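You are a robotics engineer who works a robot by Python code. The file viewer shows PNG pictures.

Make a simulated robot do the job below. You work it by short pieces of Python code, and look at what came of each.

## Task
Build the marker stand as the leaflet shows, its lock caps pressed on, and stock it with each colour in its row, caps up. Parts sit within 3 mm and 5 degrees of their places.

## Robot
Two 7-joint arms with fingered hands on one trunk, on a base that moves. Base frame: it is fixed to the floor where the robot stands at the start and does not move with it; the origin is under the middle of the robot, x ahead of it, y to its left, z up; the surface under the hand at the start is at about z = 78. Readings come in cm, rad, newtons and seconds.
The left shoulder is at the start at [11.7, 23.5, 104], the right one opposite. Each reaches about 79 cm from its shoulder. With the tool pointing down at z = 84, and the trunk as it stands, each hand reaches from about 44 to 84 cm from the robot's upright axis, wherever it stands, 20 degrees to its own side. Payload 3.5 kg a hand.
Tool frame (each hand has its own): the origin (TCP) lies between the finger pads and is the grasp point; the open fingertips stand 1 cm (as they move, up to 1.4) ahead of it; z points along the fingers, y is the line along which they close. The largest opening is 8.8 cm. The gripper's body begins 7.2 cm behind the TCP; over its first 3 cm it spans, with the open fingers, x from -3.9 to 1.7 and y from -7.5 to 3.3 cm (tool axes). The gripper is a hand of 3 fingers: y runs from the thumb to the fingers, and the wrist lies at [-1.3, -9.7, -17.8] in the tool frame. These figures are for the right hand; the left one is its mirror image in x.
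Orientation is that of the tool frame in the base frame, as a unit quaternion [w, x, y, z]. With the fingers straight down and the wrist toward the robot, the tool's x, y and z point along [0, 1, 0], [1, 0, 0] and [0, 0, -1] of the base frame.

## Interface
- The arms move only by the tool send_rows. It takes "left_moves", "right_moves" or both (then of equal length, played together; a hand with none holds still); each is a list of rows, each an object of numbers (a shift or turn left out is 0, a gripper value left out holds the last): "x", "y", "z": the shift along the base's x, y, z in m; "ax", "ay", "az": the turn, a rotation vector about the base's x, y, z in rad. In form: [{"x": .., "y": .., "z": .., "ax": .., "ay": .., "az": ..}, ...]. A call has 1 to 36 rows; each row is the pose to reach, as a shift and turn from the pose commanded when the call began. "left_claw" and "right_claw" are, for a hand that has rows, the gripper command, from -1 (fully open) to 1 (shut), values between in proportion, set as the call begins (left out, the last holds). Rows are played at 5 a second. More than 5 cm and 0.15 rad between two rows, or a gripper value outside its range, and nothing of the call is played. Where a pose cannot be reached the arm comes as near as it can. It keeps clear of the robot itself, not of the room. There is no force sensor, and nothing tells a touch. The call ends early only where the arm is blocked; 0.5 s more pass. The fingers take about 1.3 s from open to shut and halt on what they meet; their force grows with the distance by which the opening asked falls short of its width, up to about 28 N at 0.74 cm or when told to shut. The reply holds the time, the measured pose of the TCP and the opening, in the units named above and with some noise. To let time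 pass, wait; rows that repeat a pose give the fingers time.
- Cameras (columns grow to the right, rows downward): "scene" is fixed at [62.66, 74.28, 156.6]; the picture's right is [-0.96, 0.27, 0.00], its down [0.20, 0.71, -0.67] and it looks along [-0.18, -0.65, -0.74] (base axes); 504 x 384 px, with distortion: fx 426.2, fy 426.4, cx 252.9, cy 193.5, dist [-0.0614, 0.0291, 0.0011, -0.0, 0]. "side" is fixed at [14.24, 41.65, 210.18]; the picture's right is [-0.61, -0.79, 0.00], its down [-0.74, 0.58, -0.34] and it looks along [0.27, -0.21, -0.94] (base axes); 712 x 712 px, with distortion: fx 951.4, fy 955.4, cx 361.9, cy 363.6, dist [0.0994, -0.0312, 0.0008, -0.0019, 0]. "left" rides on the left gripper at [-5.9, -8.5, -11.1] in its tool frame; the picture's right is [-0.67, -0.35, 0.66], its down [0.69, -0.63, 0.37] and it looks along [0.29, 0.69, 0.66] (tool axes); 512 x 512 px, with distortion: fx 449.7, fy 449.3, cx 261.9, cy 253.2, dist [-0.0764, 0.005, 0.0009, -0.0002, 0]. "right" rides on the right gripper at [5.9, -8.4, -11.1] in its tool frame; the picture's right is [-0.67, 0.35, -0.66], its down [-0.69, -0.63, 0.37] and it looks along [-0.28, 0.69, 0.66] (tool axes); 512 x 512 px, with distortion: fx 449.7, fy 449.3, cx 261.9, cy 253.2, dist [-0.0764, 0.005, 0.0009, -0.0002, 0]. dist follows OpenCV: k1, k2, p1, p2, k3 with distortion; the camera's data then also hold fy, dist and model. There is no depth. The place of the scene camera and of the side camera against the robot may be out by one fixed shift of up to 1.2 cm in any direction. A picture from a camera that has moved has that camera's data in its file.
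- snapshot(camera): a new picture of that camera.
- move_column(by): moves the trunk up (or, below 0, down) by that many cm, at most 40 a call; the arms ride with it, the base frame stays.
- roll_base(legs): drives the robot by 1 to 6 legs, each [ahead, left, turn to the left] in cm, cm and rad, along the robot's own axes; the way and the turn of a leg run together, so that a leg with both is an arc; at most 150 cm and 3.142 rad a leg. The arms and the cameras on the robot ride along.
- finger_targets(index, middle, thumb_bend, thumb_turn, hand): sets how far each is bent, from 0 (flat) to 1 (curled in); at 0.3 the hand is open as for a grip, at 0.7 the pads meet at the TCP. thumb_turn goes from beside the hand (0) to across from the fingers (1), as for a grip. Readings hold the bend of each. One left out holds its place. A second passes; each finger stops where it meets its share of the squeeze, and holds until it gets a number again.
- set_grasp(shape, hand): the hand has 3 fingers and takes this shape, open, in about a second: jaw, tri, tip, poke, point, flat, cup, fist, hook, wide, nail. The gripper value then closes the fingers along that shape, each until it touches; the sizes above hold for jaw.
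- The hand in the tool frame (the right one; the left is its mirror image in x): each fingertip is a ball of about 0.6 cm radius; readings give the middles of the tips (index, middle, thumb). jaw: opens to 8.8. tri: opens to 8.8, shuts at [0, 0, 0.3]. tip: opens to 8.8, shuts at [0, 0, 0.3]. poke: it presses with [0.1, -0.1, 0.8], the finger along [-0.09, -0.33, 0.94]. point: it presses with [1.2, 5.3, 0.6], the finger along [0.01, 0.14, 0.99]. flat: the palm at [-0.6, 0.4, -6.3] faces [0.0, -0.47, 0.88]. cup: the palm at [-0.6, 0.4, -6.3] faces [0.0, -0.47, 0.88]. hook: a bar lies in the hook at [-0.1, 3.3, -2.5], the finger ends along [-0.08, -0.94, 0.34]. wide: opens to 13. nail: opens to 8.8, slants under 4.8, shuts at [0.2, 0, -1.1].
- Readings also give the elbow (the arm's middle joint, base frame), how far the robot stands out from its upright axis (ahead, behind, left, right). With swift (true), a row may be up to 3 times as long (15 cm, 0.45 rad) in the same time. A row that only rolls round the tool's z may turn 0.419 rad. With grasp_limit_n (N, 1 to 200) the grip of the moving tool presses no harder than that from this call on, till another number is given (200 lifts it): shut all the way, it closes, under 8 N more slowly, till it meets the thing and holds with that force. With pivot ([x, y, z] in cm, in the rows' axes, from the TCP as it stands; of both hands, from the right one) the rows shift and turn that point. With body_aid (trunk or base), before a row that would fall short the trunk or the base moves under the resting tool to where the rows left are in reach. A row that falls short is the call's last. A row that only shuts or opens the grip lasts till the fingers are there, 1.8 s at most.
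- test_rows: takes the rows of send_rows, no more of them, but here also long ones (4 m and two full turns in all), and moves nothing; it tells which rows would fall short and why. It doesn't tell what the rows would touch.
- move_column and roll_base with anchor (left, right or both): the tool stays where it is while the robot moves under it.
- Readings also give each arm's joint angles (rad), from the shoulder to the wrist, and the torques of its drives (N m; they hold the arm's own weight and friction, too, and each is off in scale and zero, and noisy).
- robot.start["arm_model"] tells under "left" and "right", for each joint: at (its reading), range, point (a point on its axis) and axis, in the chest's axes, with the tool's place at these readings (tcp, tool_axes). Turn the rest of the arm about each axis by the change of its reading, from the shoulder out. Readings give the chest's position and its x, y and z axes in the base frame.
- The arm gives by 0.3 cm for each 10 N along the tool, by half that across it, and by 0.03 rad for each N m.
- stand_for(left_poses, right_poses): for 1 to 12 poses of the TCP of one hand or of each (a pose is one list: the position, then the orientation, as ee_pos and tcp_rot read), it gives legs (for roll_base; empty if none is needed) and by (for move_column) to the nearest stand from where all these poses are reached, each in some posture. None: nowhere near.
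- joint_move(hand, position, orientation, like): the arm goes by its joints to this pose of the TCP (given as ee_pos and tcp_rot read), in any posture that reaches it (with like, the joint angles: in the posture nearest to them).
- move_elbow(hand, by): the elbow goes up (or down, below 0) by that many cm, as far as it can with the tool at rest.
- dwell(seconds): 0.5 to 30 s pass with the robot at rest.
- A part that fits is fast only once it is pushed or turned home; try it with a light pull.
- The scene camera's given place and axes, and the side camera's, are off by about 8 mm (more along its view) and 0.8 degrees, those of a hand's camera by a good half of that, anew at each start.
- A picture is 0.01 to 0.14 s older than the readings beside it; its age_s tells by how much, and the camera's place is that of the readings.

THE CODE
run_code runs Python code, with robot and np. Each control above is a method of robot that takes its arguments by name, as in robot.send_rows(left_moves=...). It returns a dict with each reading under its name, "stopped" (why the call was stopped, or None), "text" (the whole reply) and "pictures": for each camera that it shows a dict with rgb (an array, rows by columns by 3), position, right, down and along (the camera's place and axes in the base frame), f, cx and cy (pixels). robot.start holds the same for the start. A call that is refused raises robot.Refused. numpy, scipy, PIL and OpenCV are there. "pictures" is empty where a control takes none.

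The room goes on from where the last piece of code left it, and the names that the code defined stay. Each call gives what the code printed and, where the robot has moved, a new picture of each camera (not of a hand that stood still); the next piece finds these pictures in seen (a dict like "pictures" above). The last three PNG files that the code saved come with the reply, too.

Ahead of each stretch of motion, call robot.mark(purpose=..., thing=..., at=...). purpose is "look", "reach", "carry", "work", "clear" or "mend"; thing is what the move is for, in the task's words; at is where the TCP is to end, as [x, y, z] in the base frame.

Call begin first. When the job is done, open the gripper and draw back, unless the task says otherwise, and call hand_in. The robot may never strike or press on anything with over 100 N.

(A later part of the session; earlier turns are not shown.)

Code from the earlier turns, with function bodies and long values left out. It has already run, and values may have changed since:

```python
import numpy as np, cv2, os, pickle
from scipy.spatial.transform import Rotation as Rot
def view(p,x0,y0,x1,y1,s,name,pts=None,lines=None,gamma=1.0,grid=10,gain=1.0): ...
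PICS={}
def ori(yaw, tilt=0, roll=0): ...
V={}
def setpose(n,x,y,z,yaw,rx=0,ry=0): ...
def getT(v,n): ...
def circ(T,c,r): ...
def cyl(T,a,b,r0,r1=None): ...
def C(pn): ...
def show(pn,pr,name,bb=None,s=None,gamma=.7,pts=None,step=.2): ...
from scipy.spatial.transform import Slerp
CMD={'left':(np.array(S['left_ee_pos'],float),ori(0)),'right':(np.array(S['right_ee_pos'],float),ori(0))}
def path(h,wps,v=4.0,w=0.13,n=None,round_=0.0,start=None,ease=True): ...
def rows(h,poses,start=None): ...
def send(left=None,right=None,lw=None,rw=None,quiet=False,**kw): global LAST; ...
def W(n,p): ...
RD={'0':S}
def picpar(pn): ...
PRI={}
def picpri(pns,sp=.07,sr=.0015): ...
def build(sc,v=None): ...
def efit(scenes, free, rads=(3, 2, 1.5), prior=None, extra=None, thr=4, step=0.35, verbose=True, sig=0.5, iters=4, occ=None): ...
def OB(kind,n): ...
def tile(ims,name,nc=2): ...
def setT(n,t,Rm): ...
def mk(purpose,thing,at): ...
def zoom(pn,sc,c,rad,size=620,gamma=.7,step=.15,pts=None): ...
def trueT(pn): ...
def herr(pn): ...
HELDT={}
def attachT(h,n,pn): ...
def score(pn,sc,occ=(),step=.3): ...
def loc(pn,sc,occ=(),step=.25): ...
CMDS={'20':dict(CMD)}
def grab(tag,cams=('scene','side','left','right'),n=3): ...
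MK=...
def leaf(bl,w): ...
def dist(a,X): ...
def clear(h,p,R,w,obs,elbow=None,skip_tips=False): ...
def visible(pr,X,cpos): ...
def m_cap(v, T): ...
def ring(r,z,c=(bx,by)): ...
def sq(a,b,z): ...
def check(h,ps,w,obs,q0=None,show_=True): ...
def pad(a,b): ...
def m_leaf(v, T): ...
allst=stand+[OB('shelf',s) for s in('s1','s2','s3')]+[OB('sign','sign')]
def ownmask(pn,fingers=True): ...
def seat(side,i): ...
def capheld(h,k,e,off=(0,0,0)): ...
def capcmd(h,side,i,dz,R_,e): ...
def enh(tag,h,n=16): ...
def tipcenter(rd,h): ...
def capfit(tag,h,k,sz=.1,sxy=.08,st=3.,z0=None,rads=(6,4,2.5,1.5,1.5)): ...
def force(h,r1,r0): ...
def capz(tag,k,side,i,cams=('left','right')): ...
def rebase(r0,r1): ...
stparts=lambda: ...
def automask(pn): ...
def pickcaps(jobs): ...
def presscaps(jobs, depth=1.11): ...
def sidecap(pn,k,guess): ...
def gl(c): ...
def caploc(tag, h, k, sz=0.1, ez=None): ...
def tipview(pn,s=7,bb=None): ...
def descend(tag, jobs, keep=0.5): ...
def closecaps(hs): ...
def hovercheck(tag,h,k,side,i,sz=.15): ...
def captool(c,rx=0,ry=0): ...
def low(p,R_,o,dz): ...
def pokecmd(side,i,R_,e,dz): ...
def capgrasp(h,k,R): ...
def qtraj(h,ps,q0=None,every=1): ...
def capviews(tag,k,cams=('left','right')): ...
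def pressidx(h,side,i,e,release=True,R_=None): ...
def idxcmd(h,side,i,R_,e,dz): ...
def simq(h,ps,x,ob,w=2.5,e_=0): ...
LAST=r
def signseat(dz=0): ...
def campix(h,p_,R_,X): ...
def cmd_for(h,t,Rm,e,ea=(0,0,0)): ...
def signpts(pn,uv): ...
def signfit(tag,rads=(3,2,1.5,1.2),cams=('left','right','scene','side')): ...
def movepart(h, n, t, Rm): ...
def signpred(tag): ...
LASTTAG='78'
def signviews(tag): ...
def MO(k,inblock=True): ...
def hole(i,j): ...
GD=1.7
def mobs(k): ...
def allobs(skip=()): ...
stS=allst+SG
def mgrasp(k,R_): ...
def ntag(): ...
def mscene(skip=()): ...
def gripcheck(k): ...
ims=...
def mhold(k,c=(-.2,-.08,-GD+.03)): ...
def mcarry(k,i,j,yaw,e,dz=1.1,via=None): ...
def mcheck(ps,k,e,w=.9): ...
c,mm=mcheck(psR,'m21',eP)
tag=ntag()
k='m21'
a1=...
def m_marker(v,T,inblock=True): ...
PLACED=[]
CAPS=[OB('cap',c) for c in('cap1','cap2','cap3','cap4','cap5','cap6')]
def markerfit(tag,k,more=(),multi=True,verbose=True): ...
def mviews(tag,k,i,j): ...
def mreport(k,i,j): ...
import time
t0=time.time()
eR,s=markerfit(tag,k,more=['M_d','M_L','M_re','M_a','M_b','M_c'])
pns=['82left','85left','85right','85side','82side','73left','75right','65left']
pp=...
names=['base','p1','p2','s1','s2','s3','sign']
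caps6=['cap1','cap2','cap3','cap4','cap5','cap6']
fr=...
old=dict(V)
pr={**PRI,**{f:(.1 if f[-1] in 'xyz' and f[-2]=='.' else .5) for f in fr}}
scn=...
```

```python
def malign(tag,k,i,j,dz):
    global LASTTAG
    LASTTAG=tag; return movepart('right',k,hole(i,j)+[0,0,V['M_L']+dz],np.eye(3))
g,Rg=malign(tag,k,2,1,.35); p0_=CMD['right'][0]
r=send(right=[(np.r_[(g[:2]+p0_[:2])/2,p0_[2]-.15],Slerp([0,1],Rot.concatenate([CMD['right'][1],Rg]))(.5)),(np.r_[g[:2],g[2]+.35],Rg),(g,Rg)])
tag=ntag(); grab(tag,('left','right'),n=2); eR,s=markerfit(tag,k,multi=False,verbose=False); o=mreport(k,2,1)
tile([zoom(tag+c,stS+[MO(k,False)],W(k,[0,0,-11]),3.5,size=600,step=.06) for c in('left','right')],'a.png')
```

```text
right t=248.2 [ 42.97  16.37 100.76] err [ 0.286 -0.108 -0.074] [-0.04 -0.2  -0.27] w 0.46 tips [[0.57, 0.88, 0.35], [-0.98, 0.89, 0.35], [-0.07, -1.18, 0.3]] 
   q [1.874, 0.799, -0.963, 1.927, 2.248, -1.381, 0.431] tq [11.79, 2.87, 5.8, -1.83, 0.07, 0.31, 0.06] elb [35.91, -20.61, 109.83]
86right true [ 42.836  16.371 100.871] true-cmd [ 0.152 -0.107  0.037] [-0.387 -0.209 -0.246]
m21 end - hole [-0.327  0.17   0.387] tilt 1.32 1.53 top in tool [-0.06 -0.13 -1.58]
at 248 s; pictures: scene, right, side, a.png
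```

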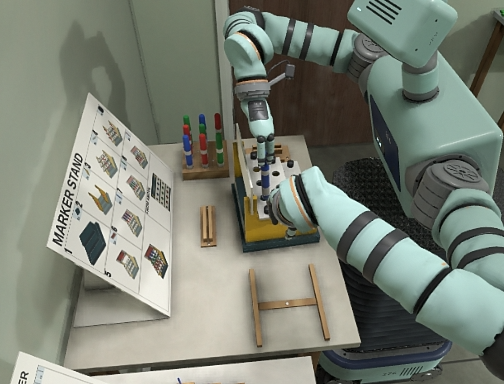

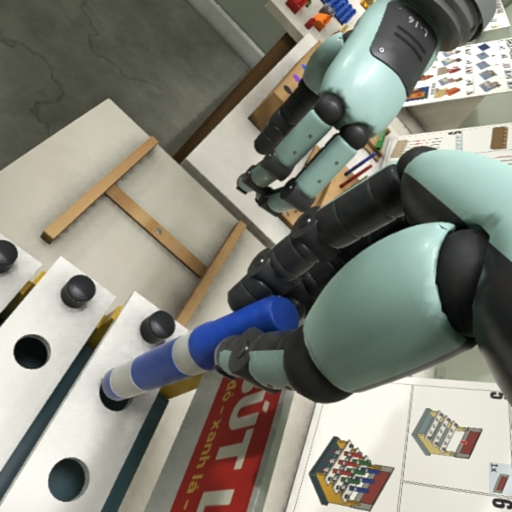

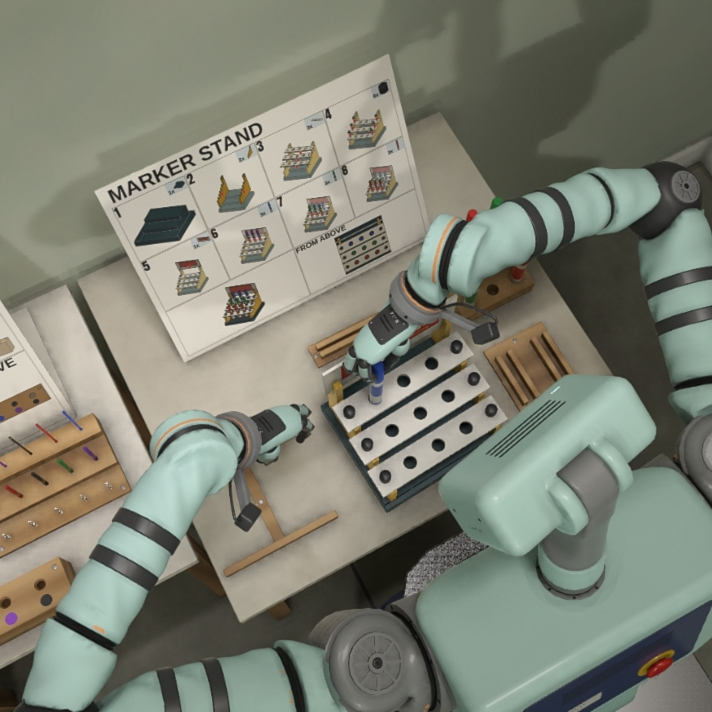

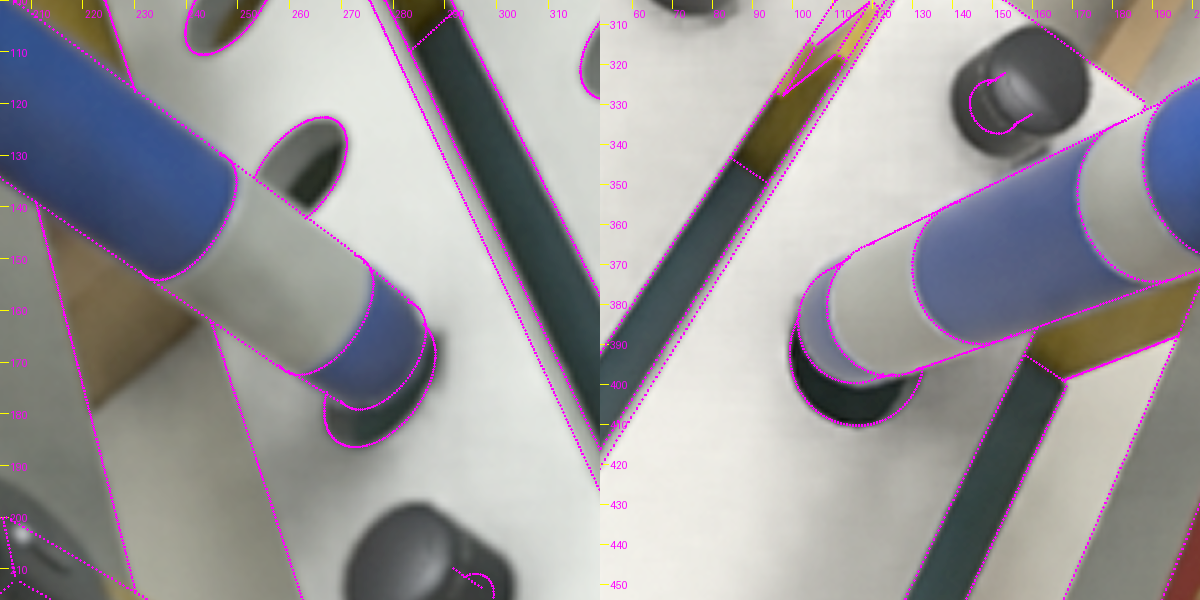

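```python
def mdip(o,depth=.55):
    p0_,Rq=CMD['right']; g=p0_-o*[1,1,0]
    return send(right=[(g,Rq),(g-[0,0,max(o[2]-.15,0)],Rq),(g-[0,0,o[2]+depth*.4],Rq),(g-[0,0,o[2]+depth],Rq)])
r=mdip(o); print(force('right',r,RD[tag]))
tag=ntag(); grab(tag,('left','right'),n=2); eR,s=markerfit(tag,k,multi=False,verbose=False); o=mreport(k,2,1)
tile([zoom(tag+c,stS+[MO(k,False)],W(k,[0,0,-11]),3.5,size=600,step=.06) for c in('left','right')],'a.png')
```

```text
right t=249.5 [43.28 16.26 99.82] err [ 0.269 -0.048 -0.077] [-0.04 -0.2  -0.27] w 0.56 tips [[0.57, 0.88, 0.35], [-0.98, 0.89, 0.35], [-0.07, -1.18, 0.3]] 
   q [1.85, 0.796, -0.969, 1.929, 2.225, -1.372, 0.417] tq [11.64, 2.85, 5.76, -1.4, 0.03, 0.38, 0.05] elb [36.03, -20.8, 109.43]
[ 0.  -0.6  0.4]
87right true [43.246 16.217 99.848] true-cmd [ 0.234 -0.09  -0.049] [-0.34  -0.175 -0.265]
m21 end - hole [ 0.017 -0.018 -0.624] tilt 1.29 1.85 top in tool [-0.07 -0.15 -1.59]
at 249 s; pictures: scene, right, side, a.png
```

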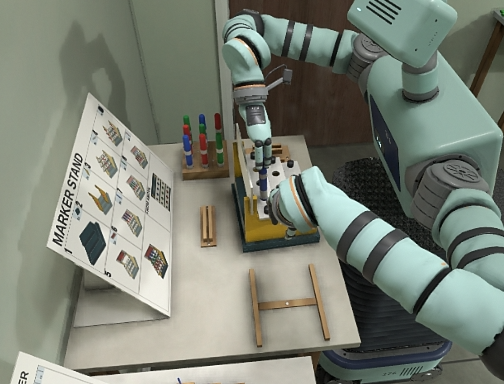

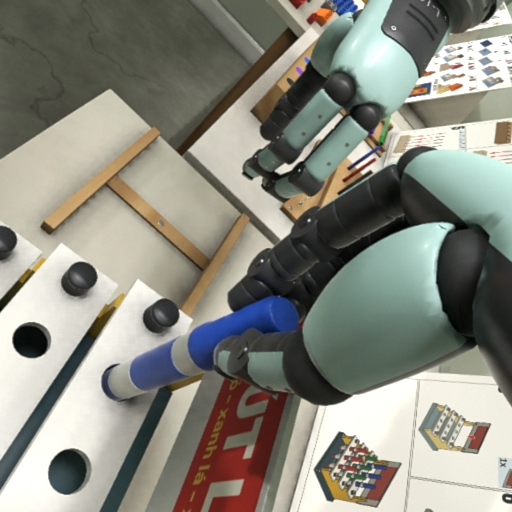

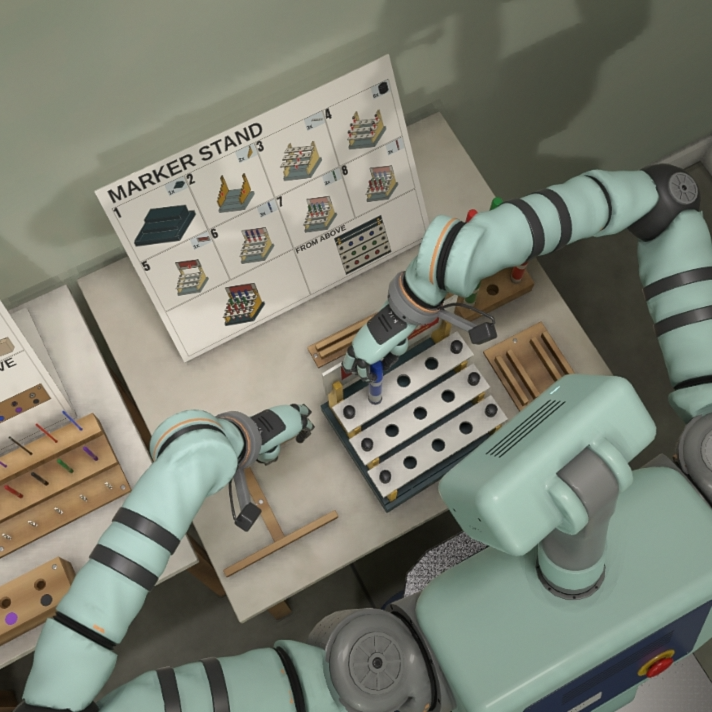

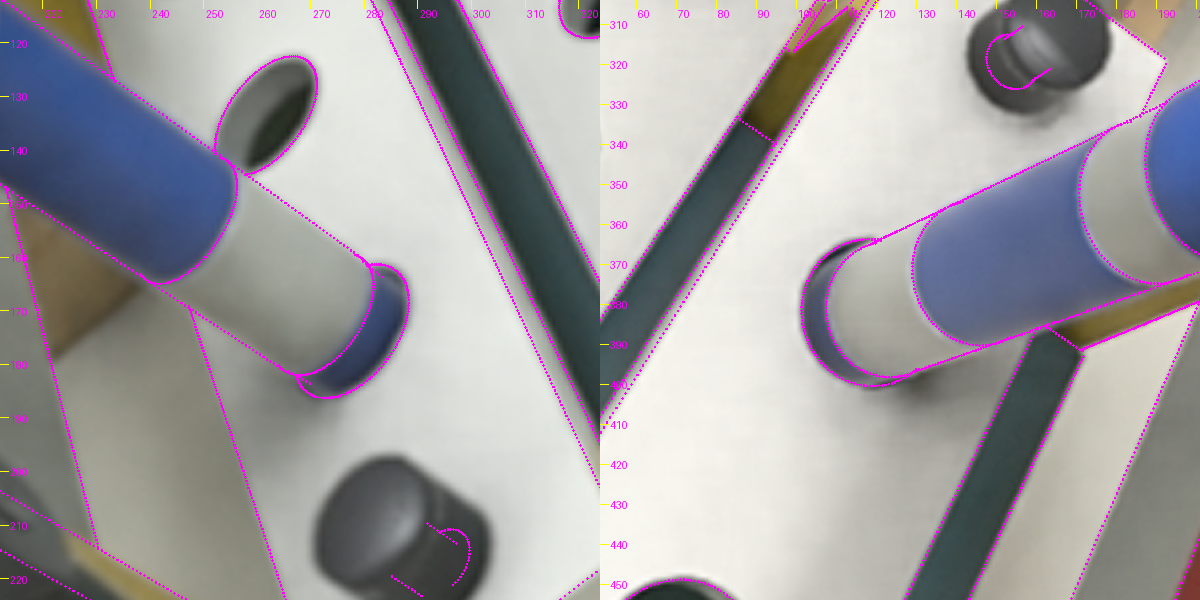

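```python
FL=[V['base.z']+V[h_] for h_ in('B_h1','B_h2','B_h3')]
def mdown(tag,k,i,j):
    g,Rg=malign(tag,k,i,j,FL[i]+.03-hole(i,j)[2]); r0=LAST
    r=send(right=path('right',[(g,Rg,1.)],n=6)); F=force('right',r,r0); print('force',F); return F
def mrelease(k,i,j):
    p0_,Rq=CMD['right']; up=p0_+[0,0,3.6]; mk('clear',NAME[k],up)
    r=send(right=[(p0_,Rq)]*2+path('right',[(up,Rq,1.5)],n=3),rw=2.45,quiet=True); PLACED.append(k)
    tag=ntag(); grab(tag,('left','right','side'),n=2); setpose(k,*hole(i,j)[:2],FL[i]+V['M_L'],0); pp=[]
    st=stS+CAPS+[MO(m,False) for m in PLACED[:-1]]; pns=[tag+'left',tag+'right']
    for pn in pns: pp+=loc(pn,st,[MO(k,False)])
    fr=[k+'.'+s for s in('x','y','z','rx','ry')]; pr={**PRI,k+'.x':.5,k+'.y':.5,k+'.z':.3,k+'.rx':4.,k+'.ry':4.}
    efit({pn:[MO(k,False)] for pn in pns},fr,rads=(12,7,4,2),step=.3,prior=pr,occ={pn:st for pn in pns},verbose=False,iters=2,sig=.8)
    efit({pn:st+[MO(k,False)] for pn in pns},fr+pp,rads=(2,1.5),step=.2,prior=pr,verbose=False,iters=3)
    print(k,'end over floor',(W(k,[0,0,-V['M_L']])-np.r_[hole(i,j)[:2],FL[i]]).round(2),'tilt %.2f %.2f'%(V[k+'.rx'],V[k+'.ry'])); return mviews(tag,k,i,j)
NAME={k_:c_+' marker' for c_,ks in(('blue',('m21','m12','m00')),('green',('m20','m11','m02')),('red',('m22','m10','m01'))) for k_ in ks}
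F=mdown(tag,k,2,1)
if F[2]<5: tile(mrelease(k,2,1),'a.png')
```

```text
right t=251.0 [42.98 16.53 95.59] err [ 0.336 -0.04   0.147] [ 0.31  0.01 -0.31] w 0.38 tips [[0.57, 0.88, 0.35], [-0.98, 0.89, 0.35], [0.08, -1.29, 0.34]] 
   q [1.773, 0.78, -1.012, 2.002, 2.07, -1.312, 0.431] tq [12.28, 3.02, 5.99, -1.18, 0.14, 0.22, 0.08] elb [36.23, -21.19, 106.71]
force [ 0.9  1.8 -1.1]
m21 end over floor [-0.08  0.09  0.09] tilt 0.49 0.49
at 253 s; pictures: scene, right, side, a.png
```

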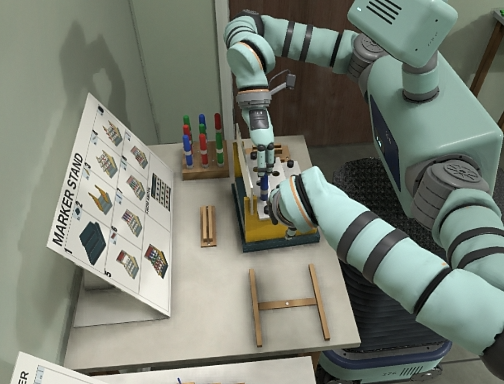

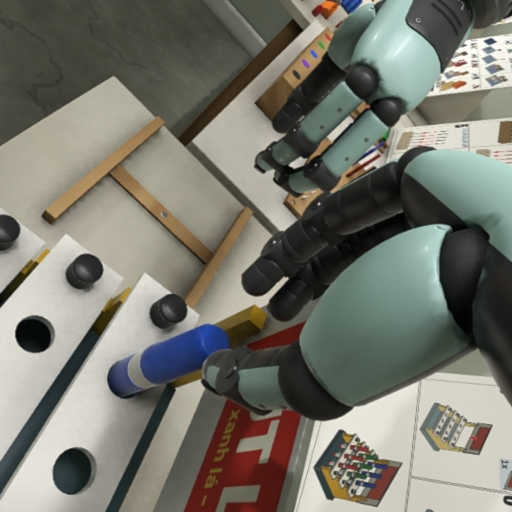

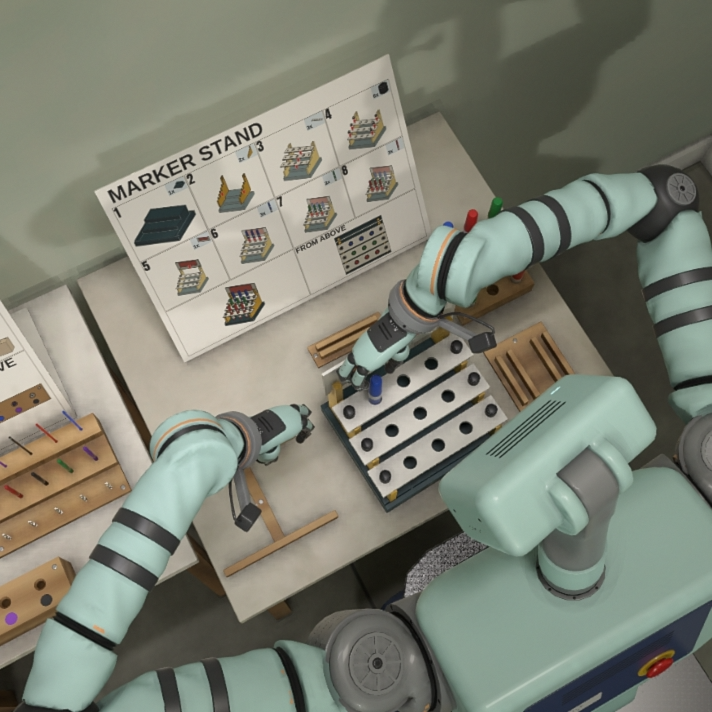

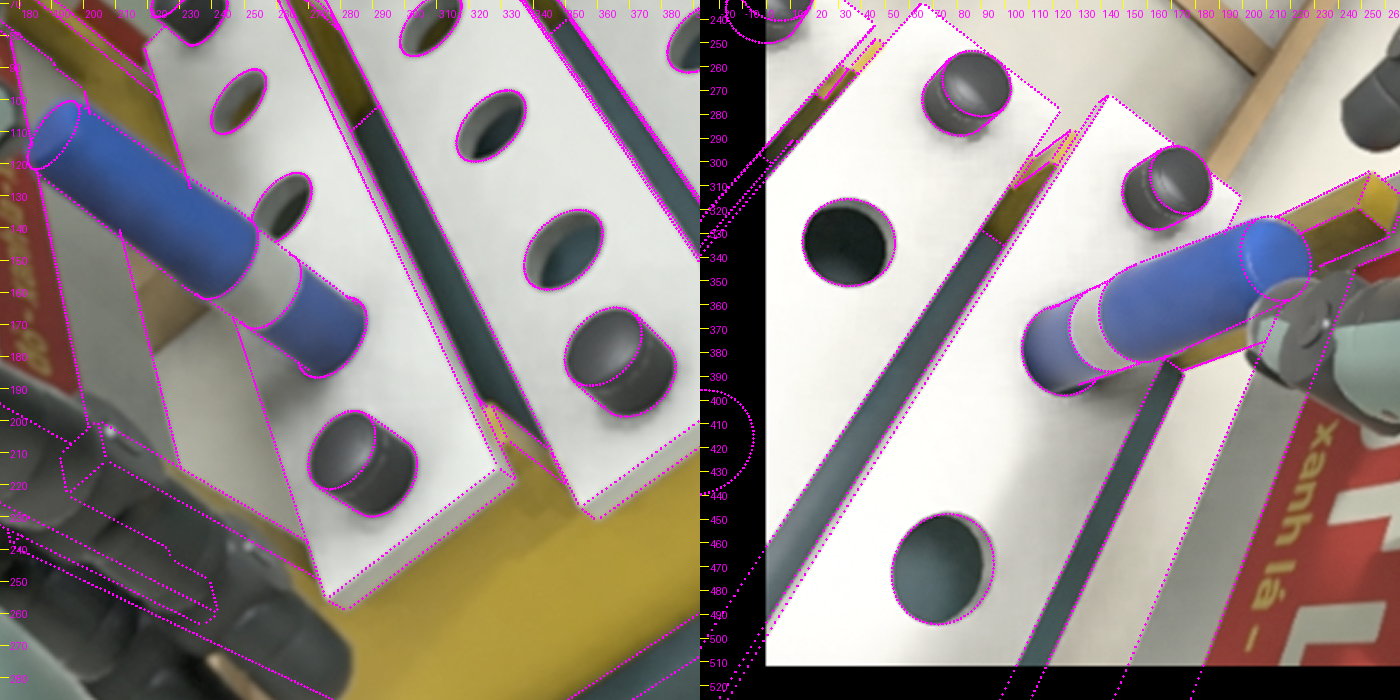

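```python
def mscene(skip=()): return [MO(k,k not in PLACED) for k in MK if k not in skip]
def mreach(k,yaw,e,via=None):
    p0,Rq=CMD['right']; R_=ori(yaw); g=mgrasp(k,R_)-e
    mid=np.r_[p0[:2]*.55+g[:2]*.45,max(p0[2]+.5,96.)] if via is None else np.array(via,float)
    sl=Slerp([0,1],Rot.concatenate([Rq,R_]))
    wl=[(mid,sl(.35),4.),(g+[-.3,.8,5.2],R_,4.),(g+[0,0,2.8],R_,2.),(g,R_,1.1)]
    ps=path('right',wl,round_=.45); ob=allobs([k])
    x,el,mm,c=simq('right',ps,np.array(LAST['right_joint angles']),ob,w=2.45,e_=e); cs=[clear('right',(a[0]+b[0])/2+e,b[1],2.45,ob) for a,b in zip(ps[:-1],ps[1:])]; print('rows',len(ps),'clear',c,min(cs),'margin %.2f'%mm,x.round(2),el.round(1))
    assert min(c[0],min(cs)[0])>.35 and mm>.04 and 'every row' in robot.test_rows(right_moves=rows('right',ps))['text']
    mk('reach',NAME[k],g); r=send(right=ps)
    return gripcheck(k)
def mclose(k,tag,c):
    p0,Rq=CMD['right']
    if abs(c[0])>.14 or abs(c[1])>.3: send(right=[(p0+Rq.apply([c[0],c[1],0])*.85,Rq)],quiet=True)
    r=send(right=[CMD['right']],rw=0,grasp_limit_n=8); tc=tipcenter(r,'right'); print('tips centre',tc); mhold(k,(tc[0]*.6,-.1,-GD+c[2]+.08))
    t2=ntag(); grab(t2,('right',),n=1)
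    for k1,k2 in zip(picpar(t2+'right'),picpar(tag+'right')): V[k1]=V[k2]
    return tc,[show(t+'right',build(mscene()),None,bb=[100,220,340,460],s=2.5,gamma=.6) for t in(tag,t2)]
k='m12'; eK=np.array([.3,.07,.03])
tag,e_,c=mreach(k,38,eK,via=[43,3,100.8]); tc,ims=mclose(k,tag,c); tile(ims,'a.png')
```

```text
rows 13 clear (-0.03, 'sign', 0) (0.06, 'sign', 0) margin 0.40 [ 1.34  1.5  -0.93  1.98  1.99 -1.1   0.28] [ 18.8 -35.9 106.6]
Traceback (most recent call last):
  File "code163", line 20, in <module>
    tag,e_,c=mreach(k,38,eK,via=[43,3,100.8]); tc,ims=mclose(k,tag,c); tile(ims,'a.png')
             ~~~~~~^^^^^^^^^^^^^^^^^^^^^^^^^^
  File "code163", line 9, in mreach
    assert min(c[0],min(cs)[0])>.35 and mm>.04 and 'every row' in robot.test_rows(right_moves=rows('right',ps))['text']
           ^^^^^^^^^^^^^^^^^^^^^^^^^^^^^^^^^^^^^^^^^^^^^^^^^^^^^^^^^^^^^^^^^^^^^^^^^^^^^^^^^^^^^^^^^^^^^^^^^^^^^^^^^^^^
AssertionError
at 253 s; pictures: none, as the robot has not moved
```

```python
tag,e_,c=mreach(k,38,eK,via=[41.4,-1.2,99.8]); tc,ims=mclose(k,tag,c); tile(ims,'a.png')
```

```text
rows 14 clear (0.52, 'm11', 1) (0.54, 'm02', 3) margin 0.34 [ 1.33  1.49 -0.91  1.98  1.99 -1.11  0.28] [ 18.8 -35.9 106.4]
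right t=257.2 [ 50.54 -14.24  89.65] err [ 0.308 -0.182  0.095] [0.15 0.05 0.05] w 2.42 tips [[0.47, 1.76, 0.29], [-0.94, 1.81, 0.28], [0.02, -1.89, 0.33]] 
   q [1.312, 1.496, -0.88, 1.974, 1.997, -1.129, 0.278] tq [9.73, 5.78, 6.09, -0.8, 0.06, 0.23, 0.11] elb [18.44, -35.69, 106.08]
89right true [ 50.567 -14.162  89.694] true-cmd [ 0.335 -0.103  0.139] [-0.015  0.008  0.011]
marker in tool [0.158 0.079 0.109]
right t=258.8 [ 50.47 -14.1   89.62] err [ 0.268 -0.189  0.065] [0.05 0.1  0.05] w 0.84 tips [[0.51, 1.07, 0.27], [-0.87, 1.0, 0.33], [0.0, -1.21, 0.25]] 
   q [1.312, 1.494, -0.88, 1.979, 1.991, -1.127, 0.283] tq [9.22, 5.97, 6.15, -0.67, 0.14, 0.23, 0.1] elb [18.54, -35.45, 106.22]
tips centre [-0.128  0.016  1.232]
at 259 s; pictures: scene, right, side, a.png
```

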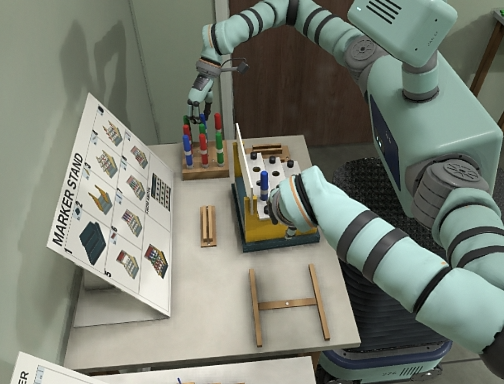

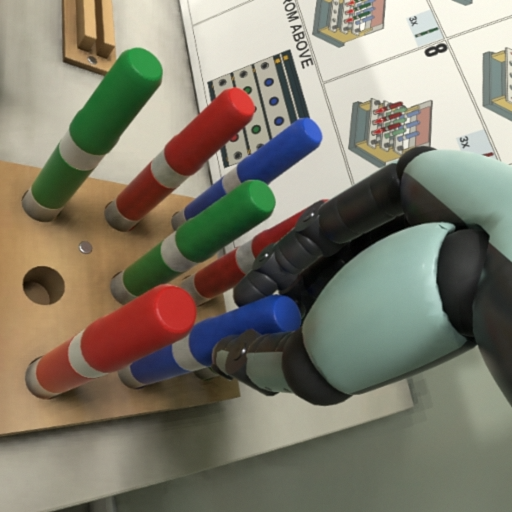

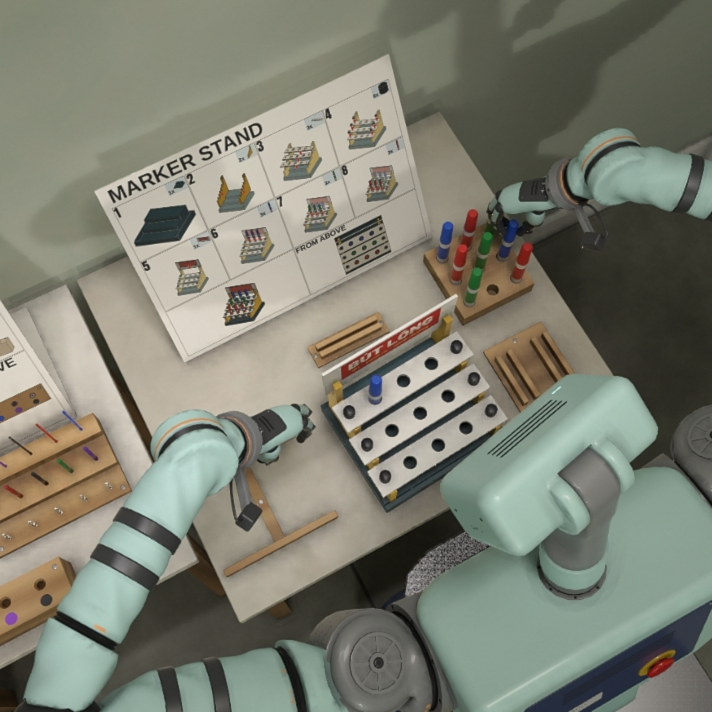

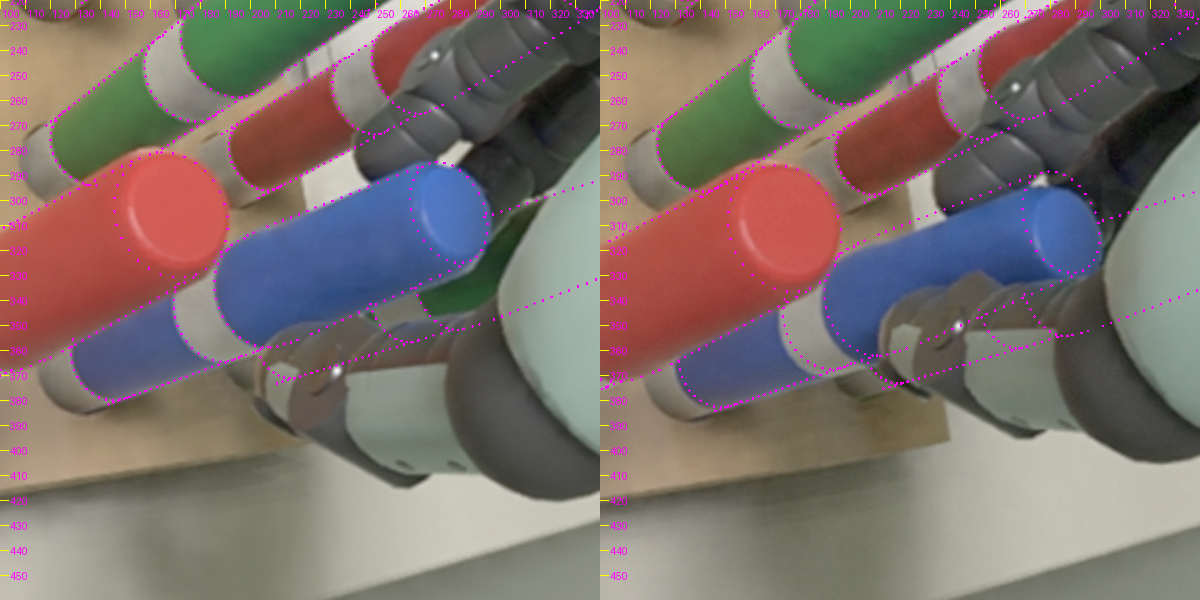

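```python
def mgo(k,i,j,yaw,e,dz=.9,via=None):
    ps=mcarry(k,i,j,yaw,e,dz,via); c,mm=mcheck(ps,k,e)
    assert c>.2 and mm>.03 and 'every row' in robot.test_rows(right_moves=rows('right',ps))['text']
    mk('carry',NAME[k],ps[-1][0]); r=send(right=ps)
    tag=ntag(); grab(tag,('left','right')); e_,s=markerfit(tag,k,verbose=False); o=mreport(k,i,j); print('score',s)
    return tag,o,[zoom(tag+c,stS+[MO(m,False) for m in PLACED+[k]],W(k,[0,0,-9]),5.5,size=600,step=.08) for c in('left','right')]
eP=np.array([.2,-.03,.03])
tag,o,ims=mgo(k,2,0,76,eP); tile(ims,'a.png')
```

```text
rows 14 marker (0.58, 's3', 13) hand (0.8, 'm11', 0) margin 0.35 [ 1.84  0.92 -0.92  2.02  2.25 -1.44  0.49] [ 33.8 -24.  110.2]
right t=262.7 [ 42.45  11.93 101.46] err [ 0.213 -0.054  0.041] [ 0.26  0.2  -0.14] w 0.84 tips [[0.44, 0.97, 0.29], [-0.87, 1.0, 0.33], [0.05, -1.06, 0.31]] 
   q [1.836, 0.927, -0.915, 2.026, 2.253, -1.438, 0.49] tq [11.32, 3.55, 5.8, -1.91, 0.05, 0.25, 0.09] elb [33.62, -24.07, 110.37]
91right true [ 42.399  11.937 101.414] true-cmd [ 0.162 -0.046 -0.005] [ 0.138  0.104 -0.102]
m12 end - hole [ 0.083 -0.198  1.038] tilt -1.36 -0.48 top in tool [-0.06  0.02 -1.68]
score 140.39635134495745
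at 263 s; pictures: scene, right, side, a.png
```

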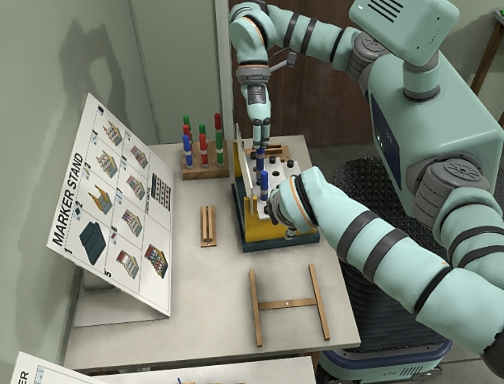

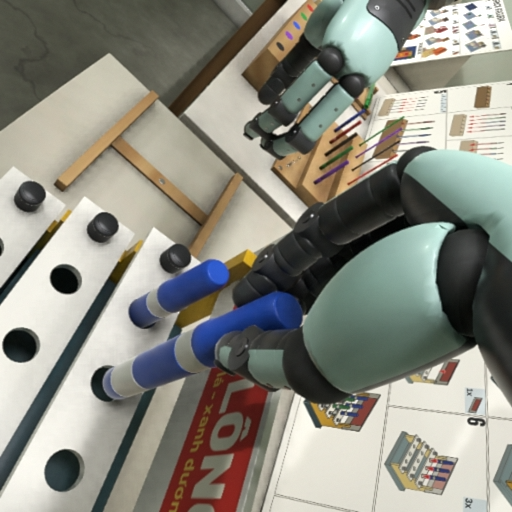

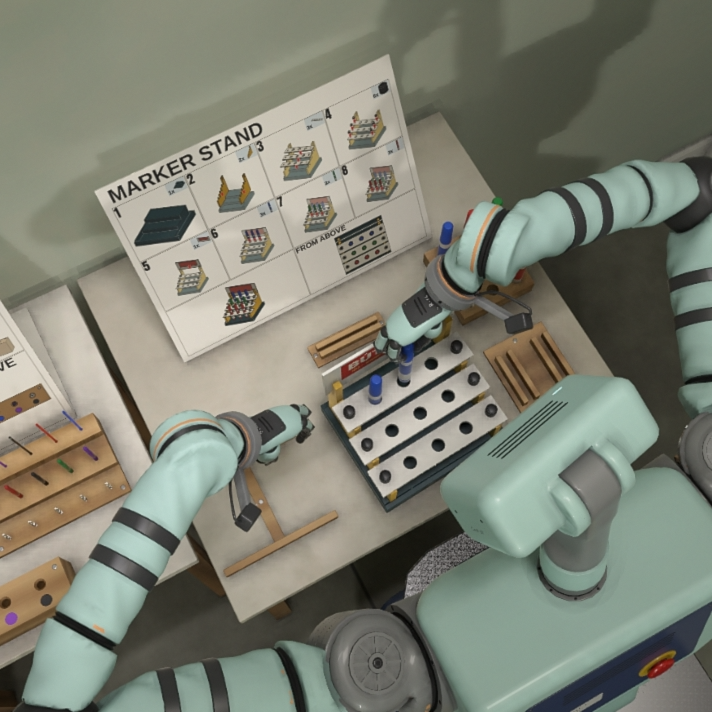

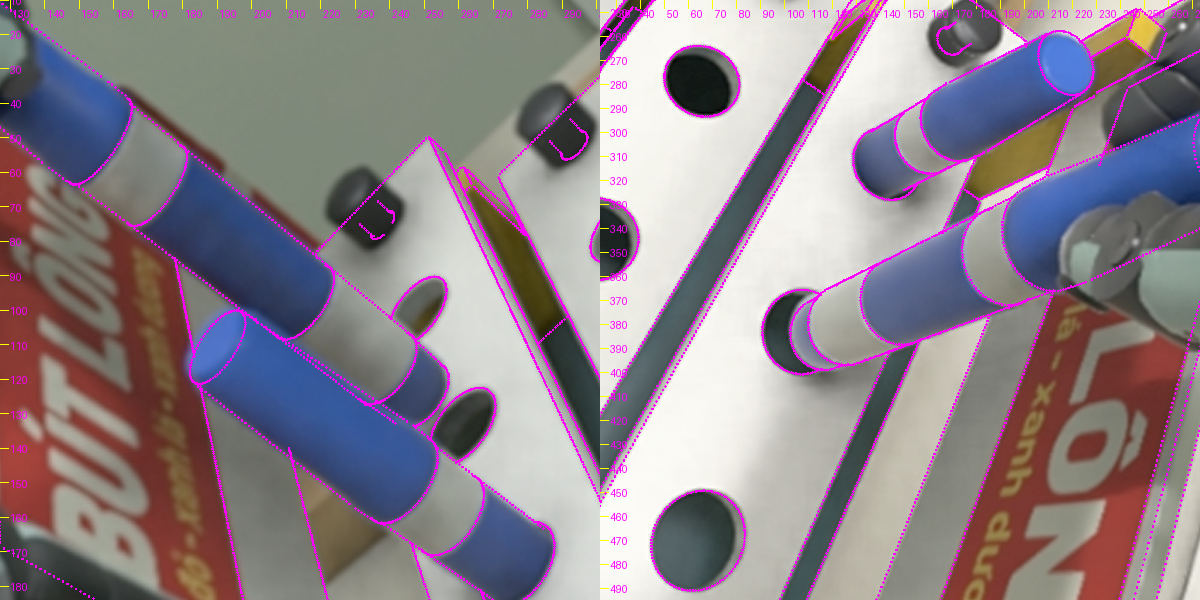

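```python
def minsert(tag,k,i,j,o):
    r=mdip(o); F=force('right',r,RD[tag]); t2=ntag(); grab(t2,('left','right'),n=2); e_,s=markerfit(t2,k,multi=False,verbose=False); o2=mreport(k,i,j); print('force',F,'score',s)
    ims=[zoom(t2+c,stS+[MO(m,False) for m in PLACED+[k]],W(k,[0,0,-11]),3.5,size=500,step=.06) for c in('left','right')]
    if o2[2]<-.35 and np.linalg.norm(o2[:2])<.2 and abs(F[2])<3.5:
        F=mdown(t2,k,i,j)
        if F[2]<5: ims+=[im.resize((500,500)) for im in mrelease(k,i,j)]
        else: print('NOT RELEASED')
    else: print('NOT IN')
    return t2,o2,ims
tag,o,ims=minsert(tag,k,2,0,o); tile(ims,'a.png')
```

```text
right t=264.0 [42.29 12.05 99.88] err [ 0.136 -0.131  0.049] [ 0.13  0.1  -0.14] w 0.84 tips [[0.44, 0.97, 0.29], [-0.87, 1.0, 0.33], [0.05, -1.06, 0.31]] 
   q [1.803, 0.92, -0.925, 2.051, 2.206, -1.415, 0.49] tq [11.57, 3.31, 5.73, -1.75, 0.07, 0.28, 0.08] elb [33.57, -24.53, 109.42]
92right true [42.39  12.028 99.847] true-cmd [ 0.236 -0.153  0.016] [ 0.188  0.076 -0.108]
m12 end - hole [ 0.074 -0.081 -0.54 ] tilt -1.13 -0.43 top in tool [-0.08 -0.   -1.67]
force [ 0.1 -0.3  0.2] score 123.38392419256407
right t=265.5 [42.43 11.91 95.57] err [ 0.27  -0.14   0.277] [ 0.09  0.12 -0.14] w 0.79 tips [[0.44, 0.97, 0.29], [-0.87, 1.0, 0.33], [0.05, -1.06, 0.31]] 
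   q [1.682, 0.916, -0.946, 2.105, 2.077, -1.344, 0.461] tq [12.02, 3.47, 5.86, -0.8, 0.08, 0.27, 0.12] elb [33.38, -25.14, 105.93]
force [ 0.9  0.6 -0.5]
m12 end over floor [ 0.12 -0.1   0.07] tilt -0.74 -0.46
at 268 s; pictures: scene, right, side, a.png
```

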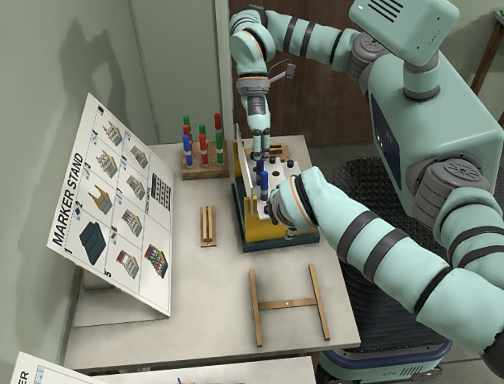

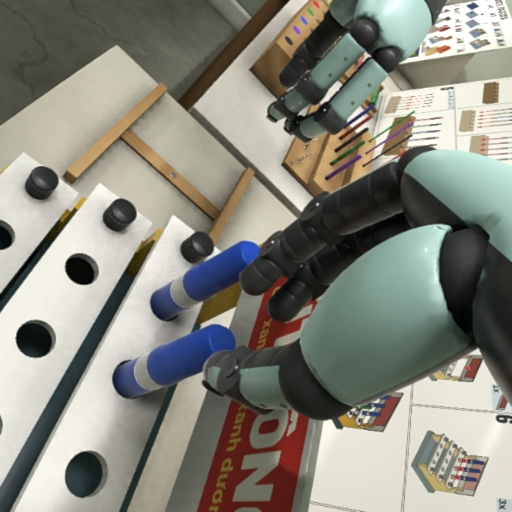

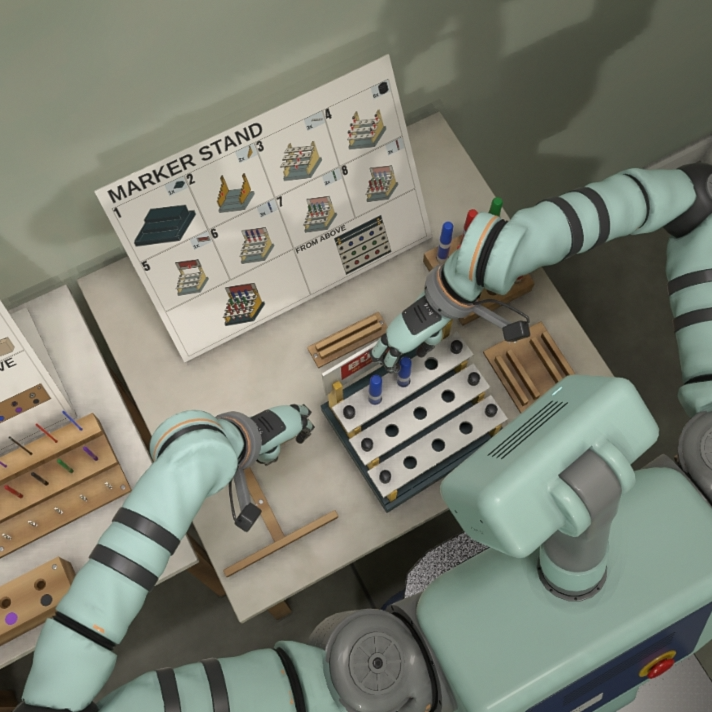

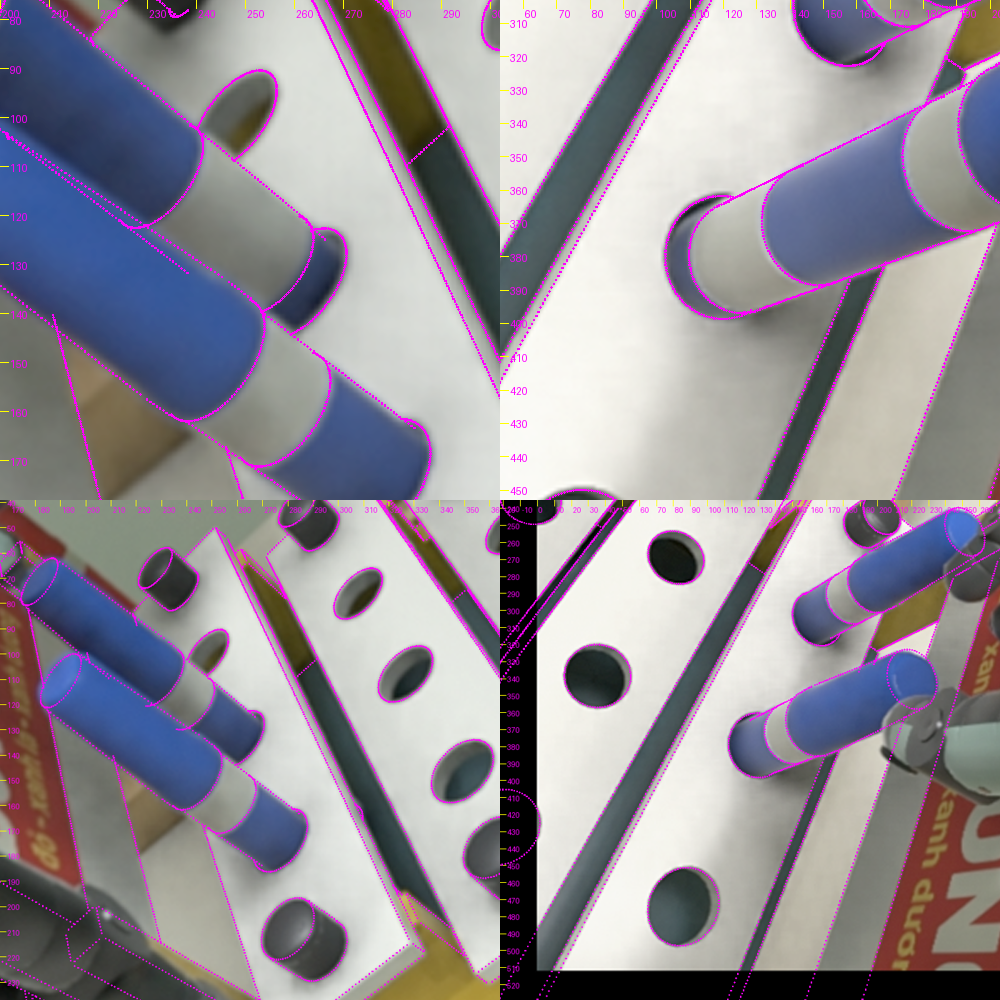

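```python
def mreach(k,yaw,e,via=()):
    p0,Rq=CMD['right']; R_=ori(yaw); g=mgrasp(k,R_)-e; sl=Slerp([0,1],Rot.concatenate([Rq,R_])); via=[np.array(v,float) for v in via]; last=g+[-.3,.6,5.2]
    d=np.cumsum(np.linalg.norm(np.diff([p0]+via+[last],axis=0),axis=1)); 
    wl=[(v,sl((d[n_]/d[-1])**1.3),4.) for n_,v in enumerate(via)]+[(last,R_,4.),(g+[0,0,2.8],R_,2.),(g,R_,1.1)]
    ps=path('right',wl,round_=.45); ob=allobs([k])
    x,el,mm,c=simq('right',ps,np.array(LAST['right_joint angles']),ob,w=2.45,e_=e); cs=[clear('right',(a[0]+b[0])/2+e,b[1],2.45,ob) for a,b in zip(ps[:-1],ps[1:])]; print('rows',len(ps),'clear',c,min(cs),'margin %.2f'%mm,x.round(2),el.round(1))
    assert min(c[0],min(cs)[0])>.35 and mm>.04 and 'every row' in robot.test_rows(right_moves=rows('right',ps))['text']
    mk('reach',NAME[k],g); r=send(right=ps)
    return gripcheck(k)
k='m00'; eK=np.array([.33,-.07,.12])
tag,e_,c=mreach(k,37,eK,via=[[42.2,7,101.6],[48,0,101.2]]); tc,ims=mclose(k,tag,c)
if 1.1<tc[2]<1.35 and abs(tc[0])<.5:
    tag,o,i2=mgo(k,2,-1,76,eP); ims+=i2
tile(ims,'a.png')
```

```text
rows 12 clear (1.18, 'm01', 7) (1.21, 'm01', 7) margin 0.42 [ 1.45  1.2  -0.97  1.85  1.81 -1.22  0.51] [ 26.6 -32.  104.2]
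right t=271.4 [55.76 -6.82 89.46] err [ 0.262 -0.022 -0.005] [-0.15 -0.05  0.18] w 2.16 tips [[0.43, 1.74, 0.44], [-0.91, 1.82, 0.35], [-0.01, -1.88, 0.26]] 
   q [1.463, 1.201, -0.965, 1.852, 1.822, -1.232, 0.515] tq [12.04, 4.55, 6.36, -0.53, 0.01, 0.24, 0.12] elb [26.56, -32.05, 104.52]
94right true [55.734 -6.778 89.551] true-cmd [0.236 0.019 0.086] [-0.344 -0.12   0.16 ]
marker in tool [-0.128  0.021 -0.033]
right t=272.5 [55.77 -6.81 89.46] err [ 0.272 -0.012 -0.005] [-0.15 -0.05  0.18] w 0.69 tips [[0.52, 0.97, 0.29], [-1.01, 1.14, 0.45], [-0.04, -1.11, 0.22]] 
   q [1.463, 1.201, -0.965, 1.852, 1.822, -1.232, 0.515] tq [11.84, 5.3, 6.31, -0.31, 0.05, 0.21, 0.09] elb [26.56, -32.05, 104.52]
tips centre [-0.352  0.089  1.239]
rows 14 marker (0.58, 's3', 13) hand (1.43, 'm10', 7) margin 0.35 [ 1.75  1.05 -0.86  2.08  2.32 -1.46  0.41] [ 31.1 -27.6 109.5]
right t=275.9 [ 41.81   7.44 101.3 ] err [ 0.149 -0.121  0.023] [ 0.    0.   -0.25] w 0.55 tips [[0.56, 0.75, 0.33], [-0.88, 1.09, 0.3], [0.03, -0.95, 0.23]] 
   q [1.758, 1.056, -0.852, 2.086, 2.327, -1.464, 0.419] tq [10.73, 3.76, 5.74, -1.59, 0.06, 0.33, 0.1] elb [30.85, -27.44, 109.3]
96right true [ 41.863   7.628 101.161] true-cmd [ 0.202  0.066 -0.117] [ 0.028  0.055 -0.118]
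m00 end - hole [0.066 0.269 0.865] tilt 0.38 0.11 top in tool [-0.27  0.01 -1.76]
score 131.5376367344669
at 276 s; pictures: scene, right, side, a.png
```

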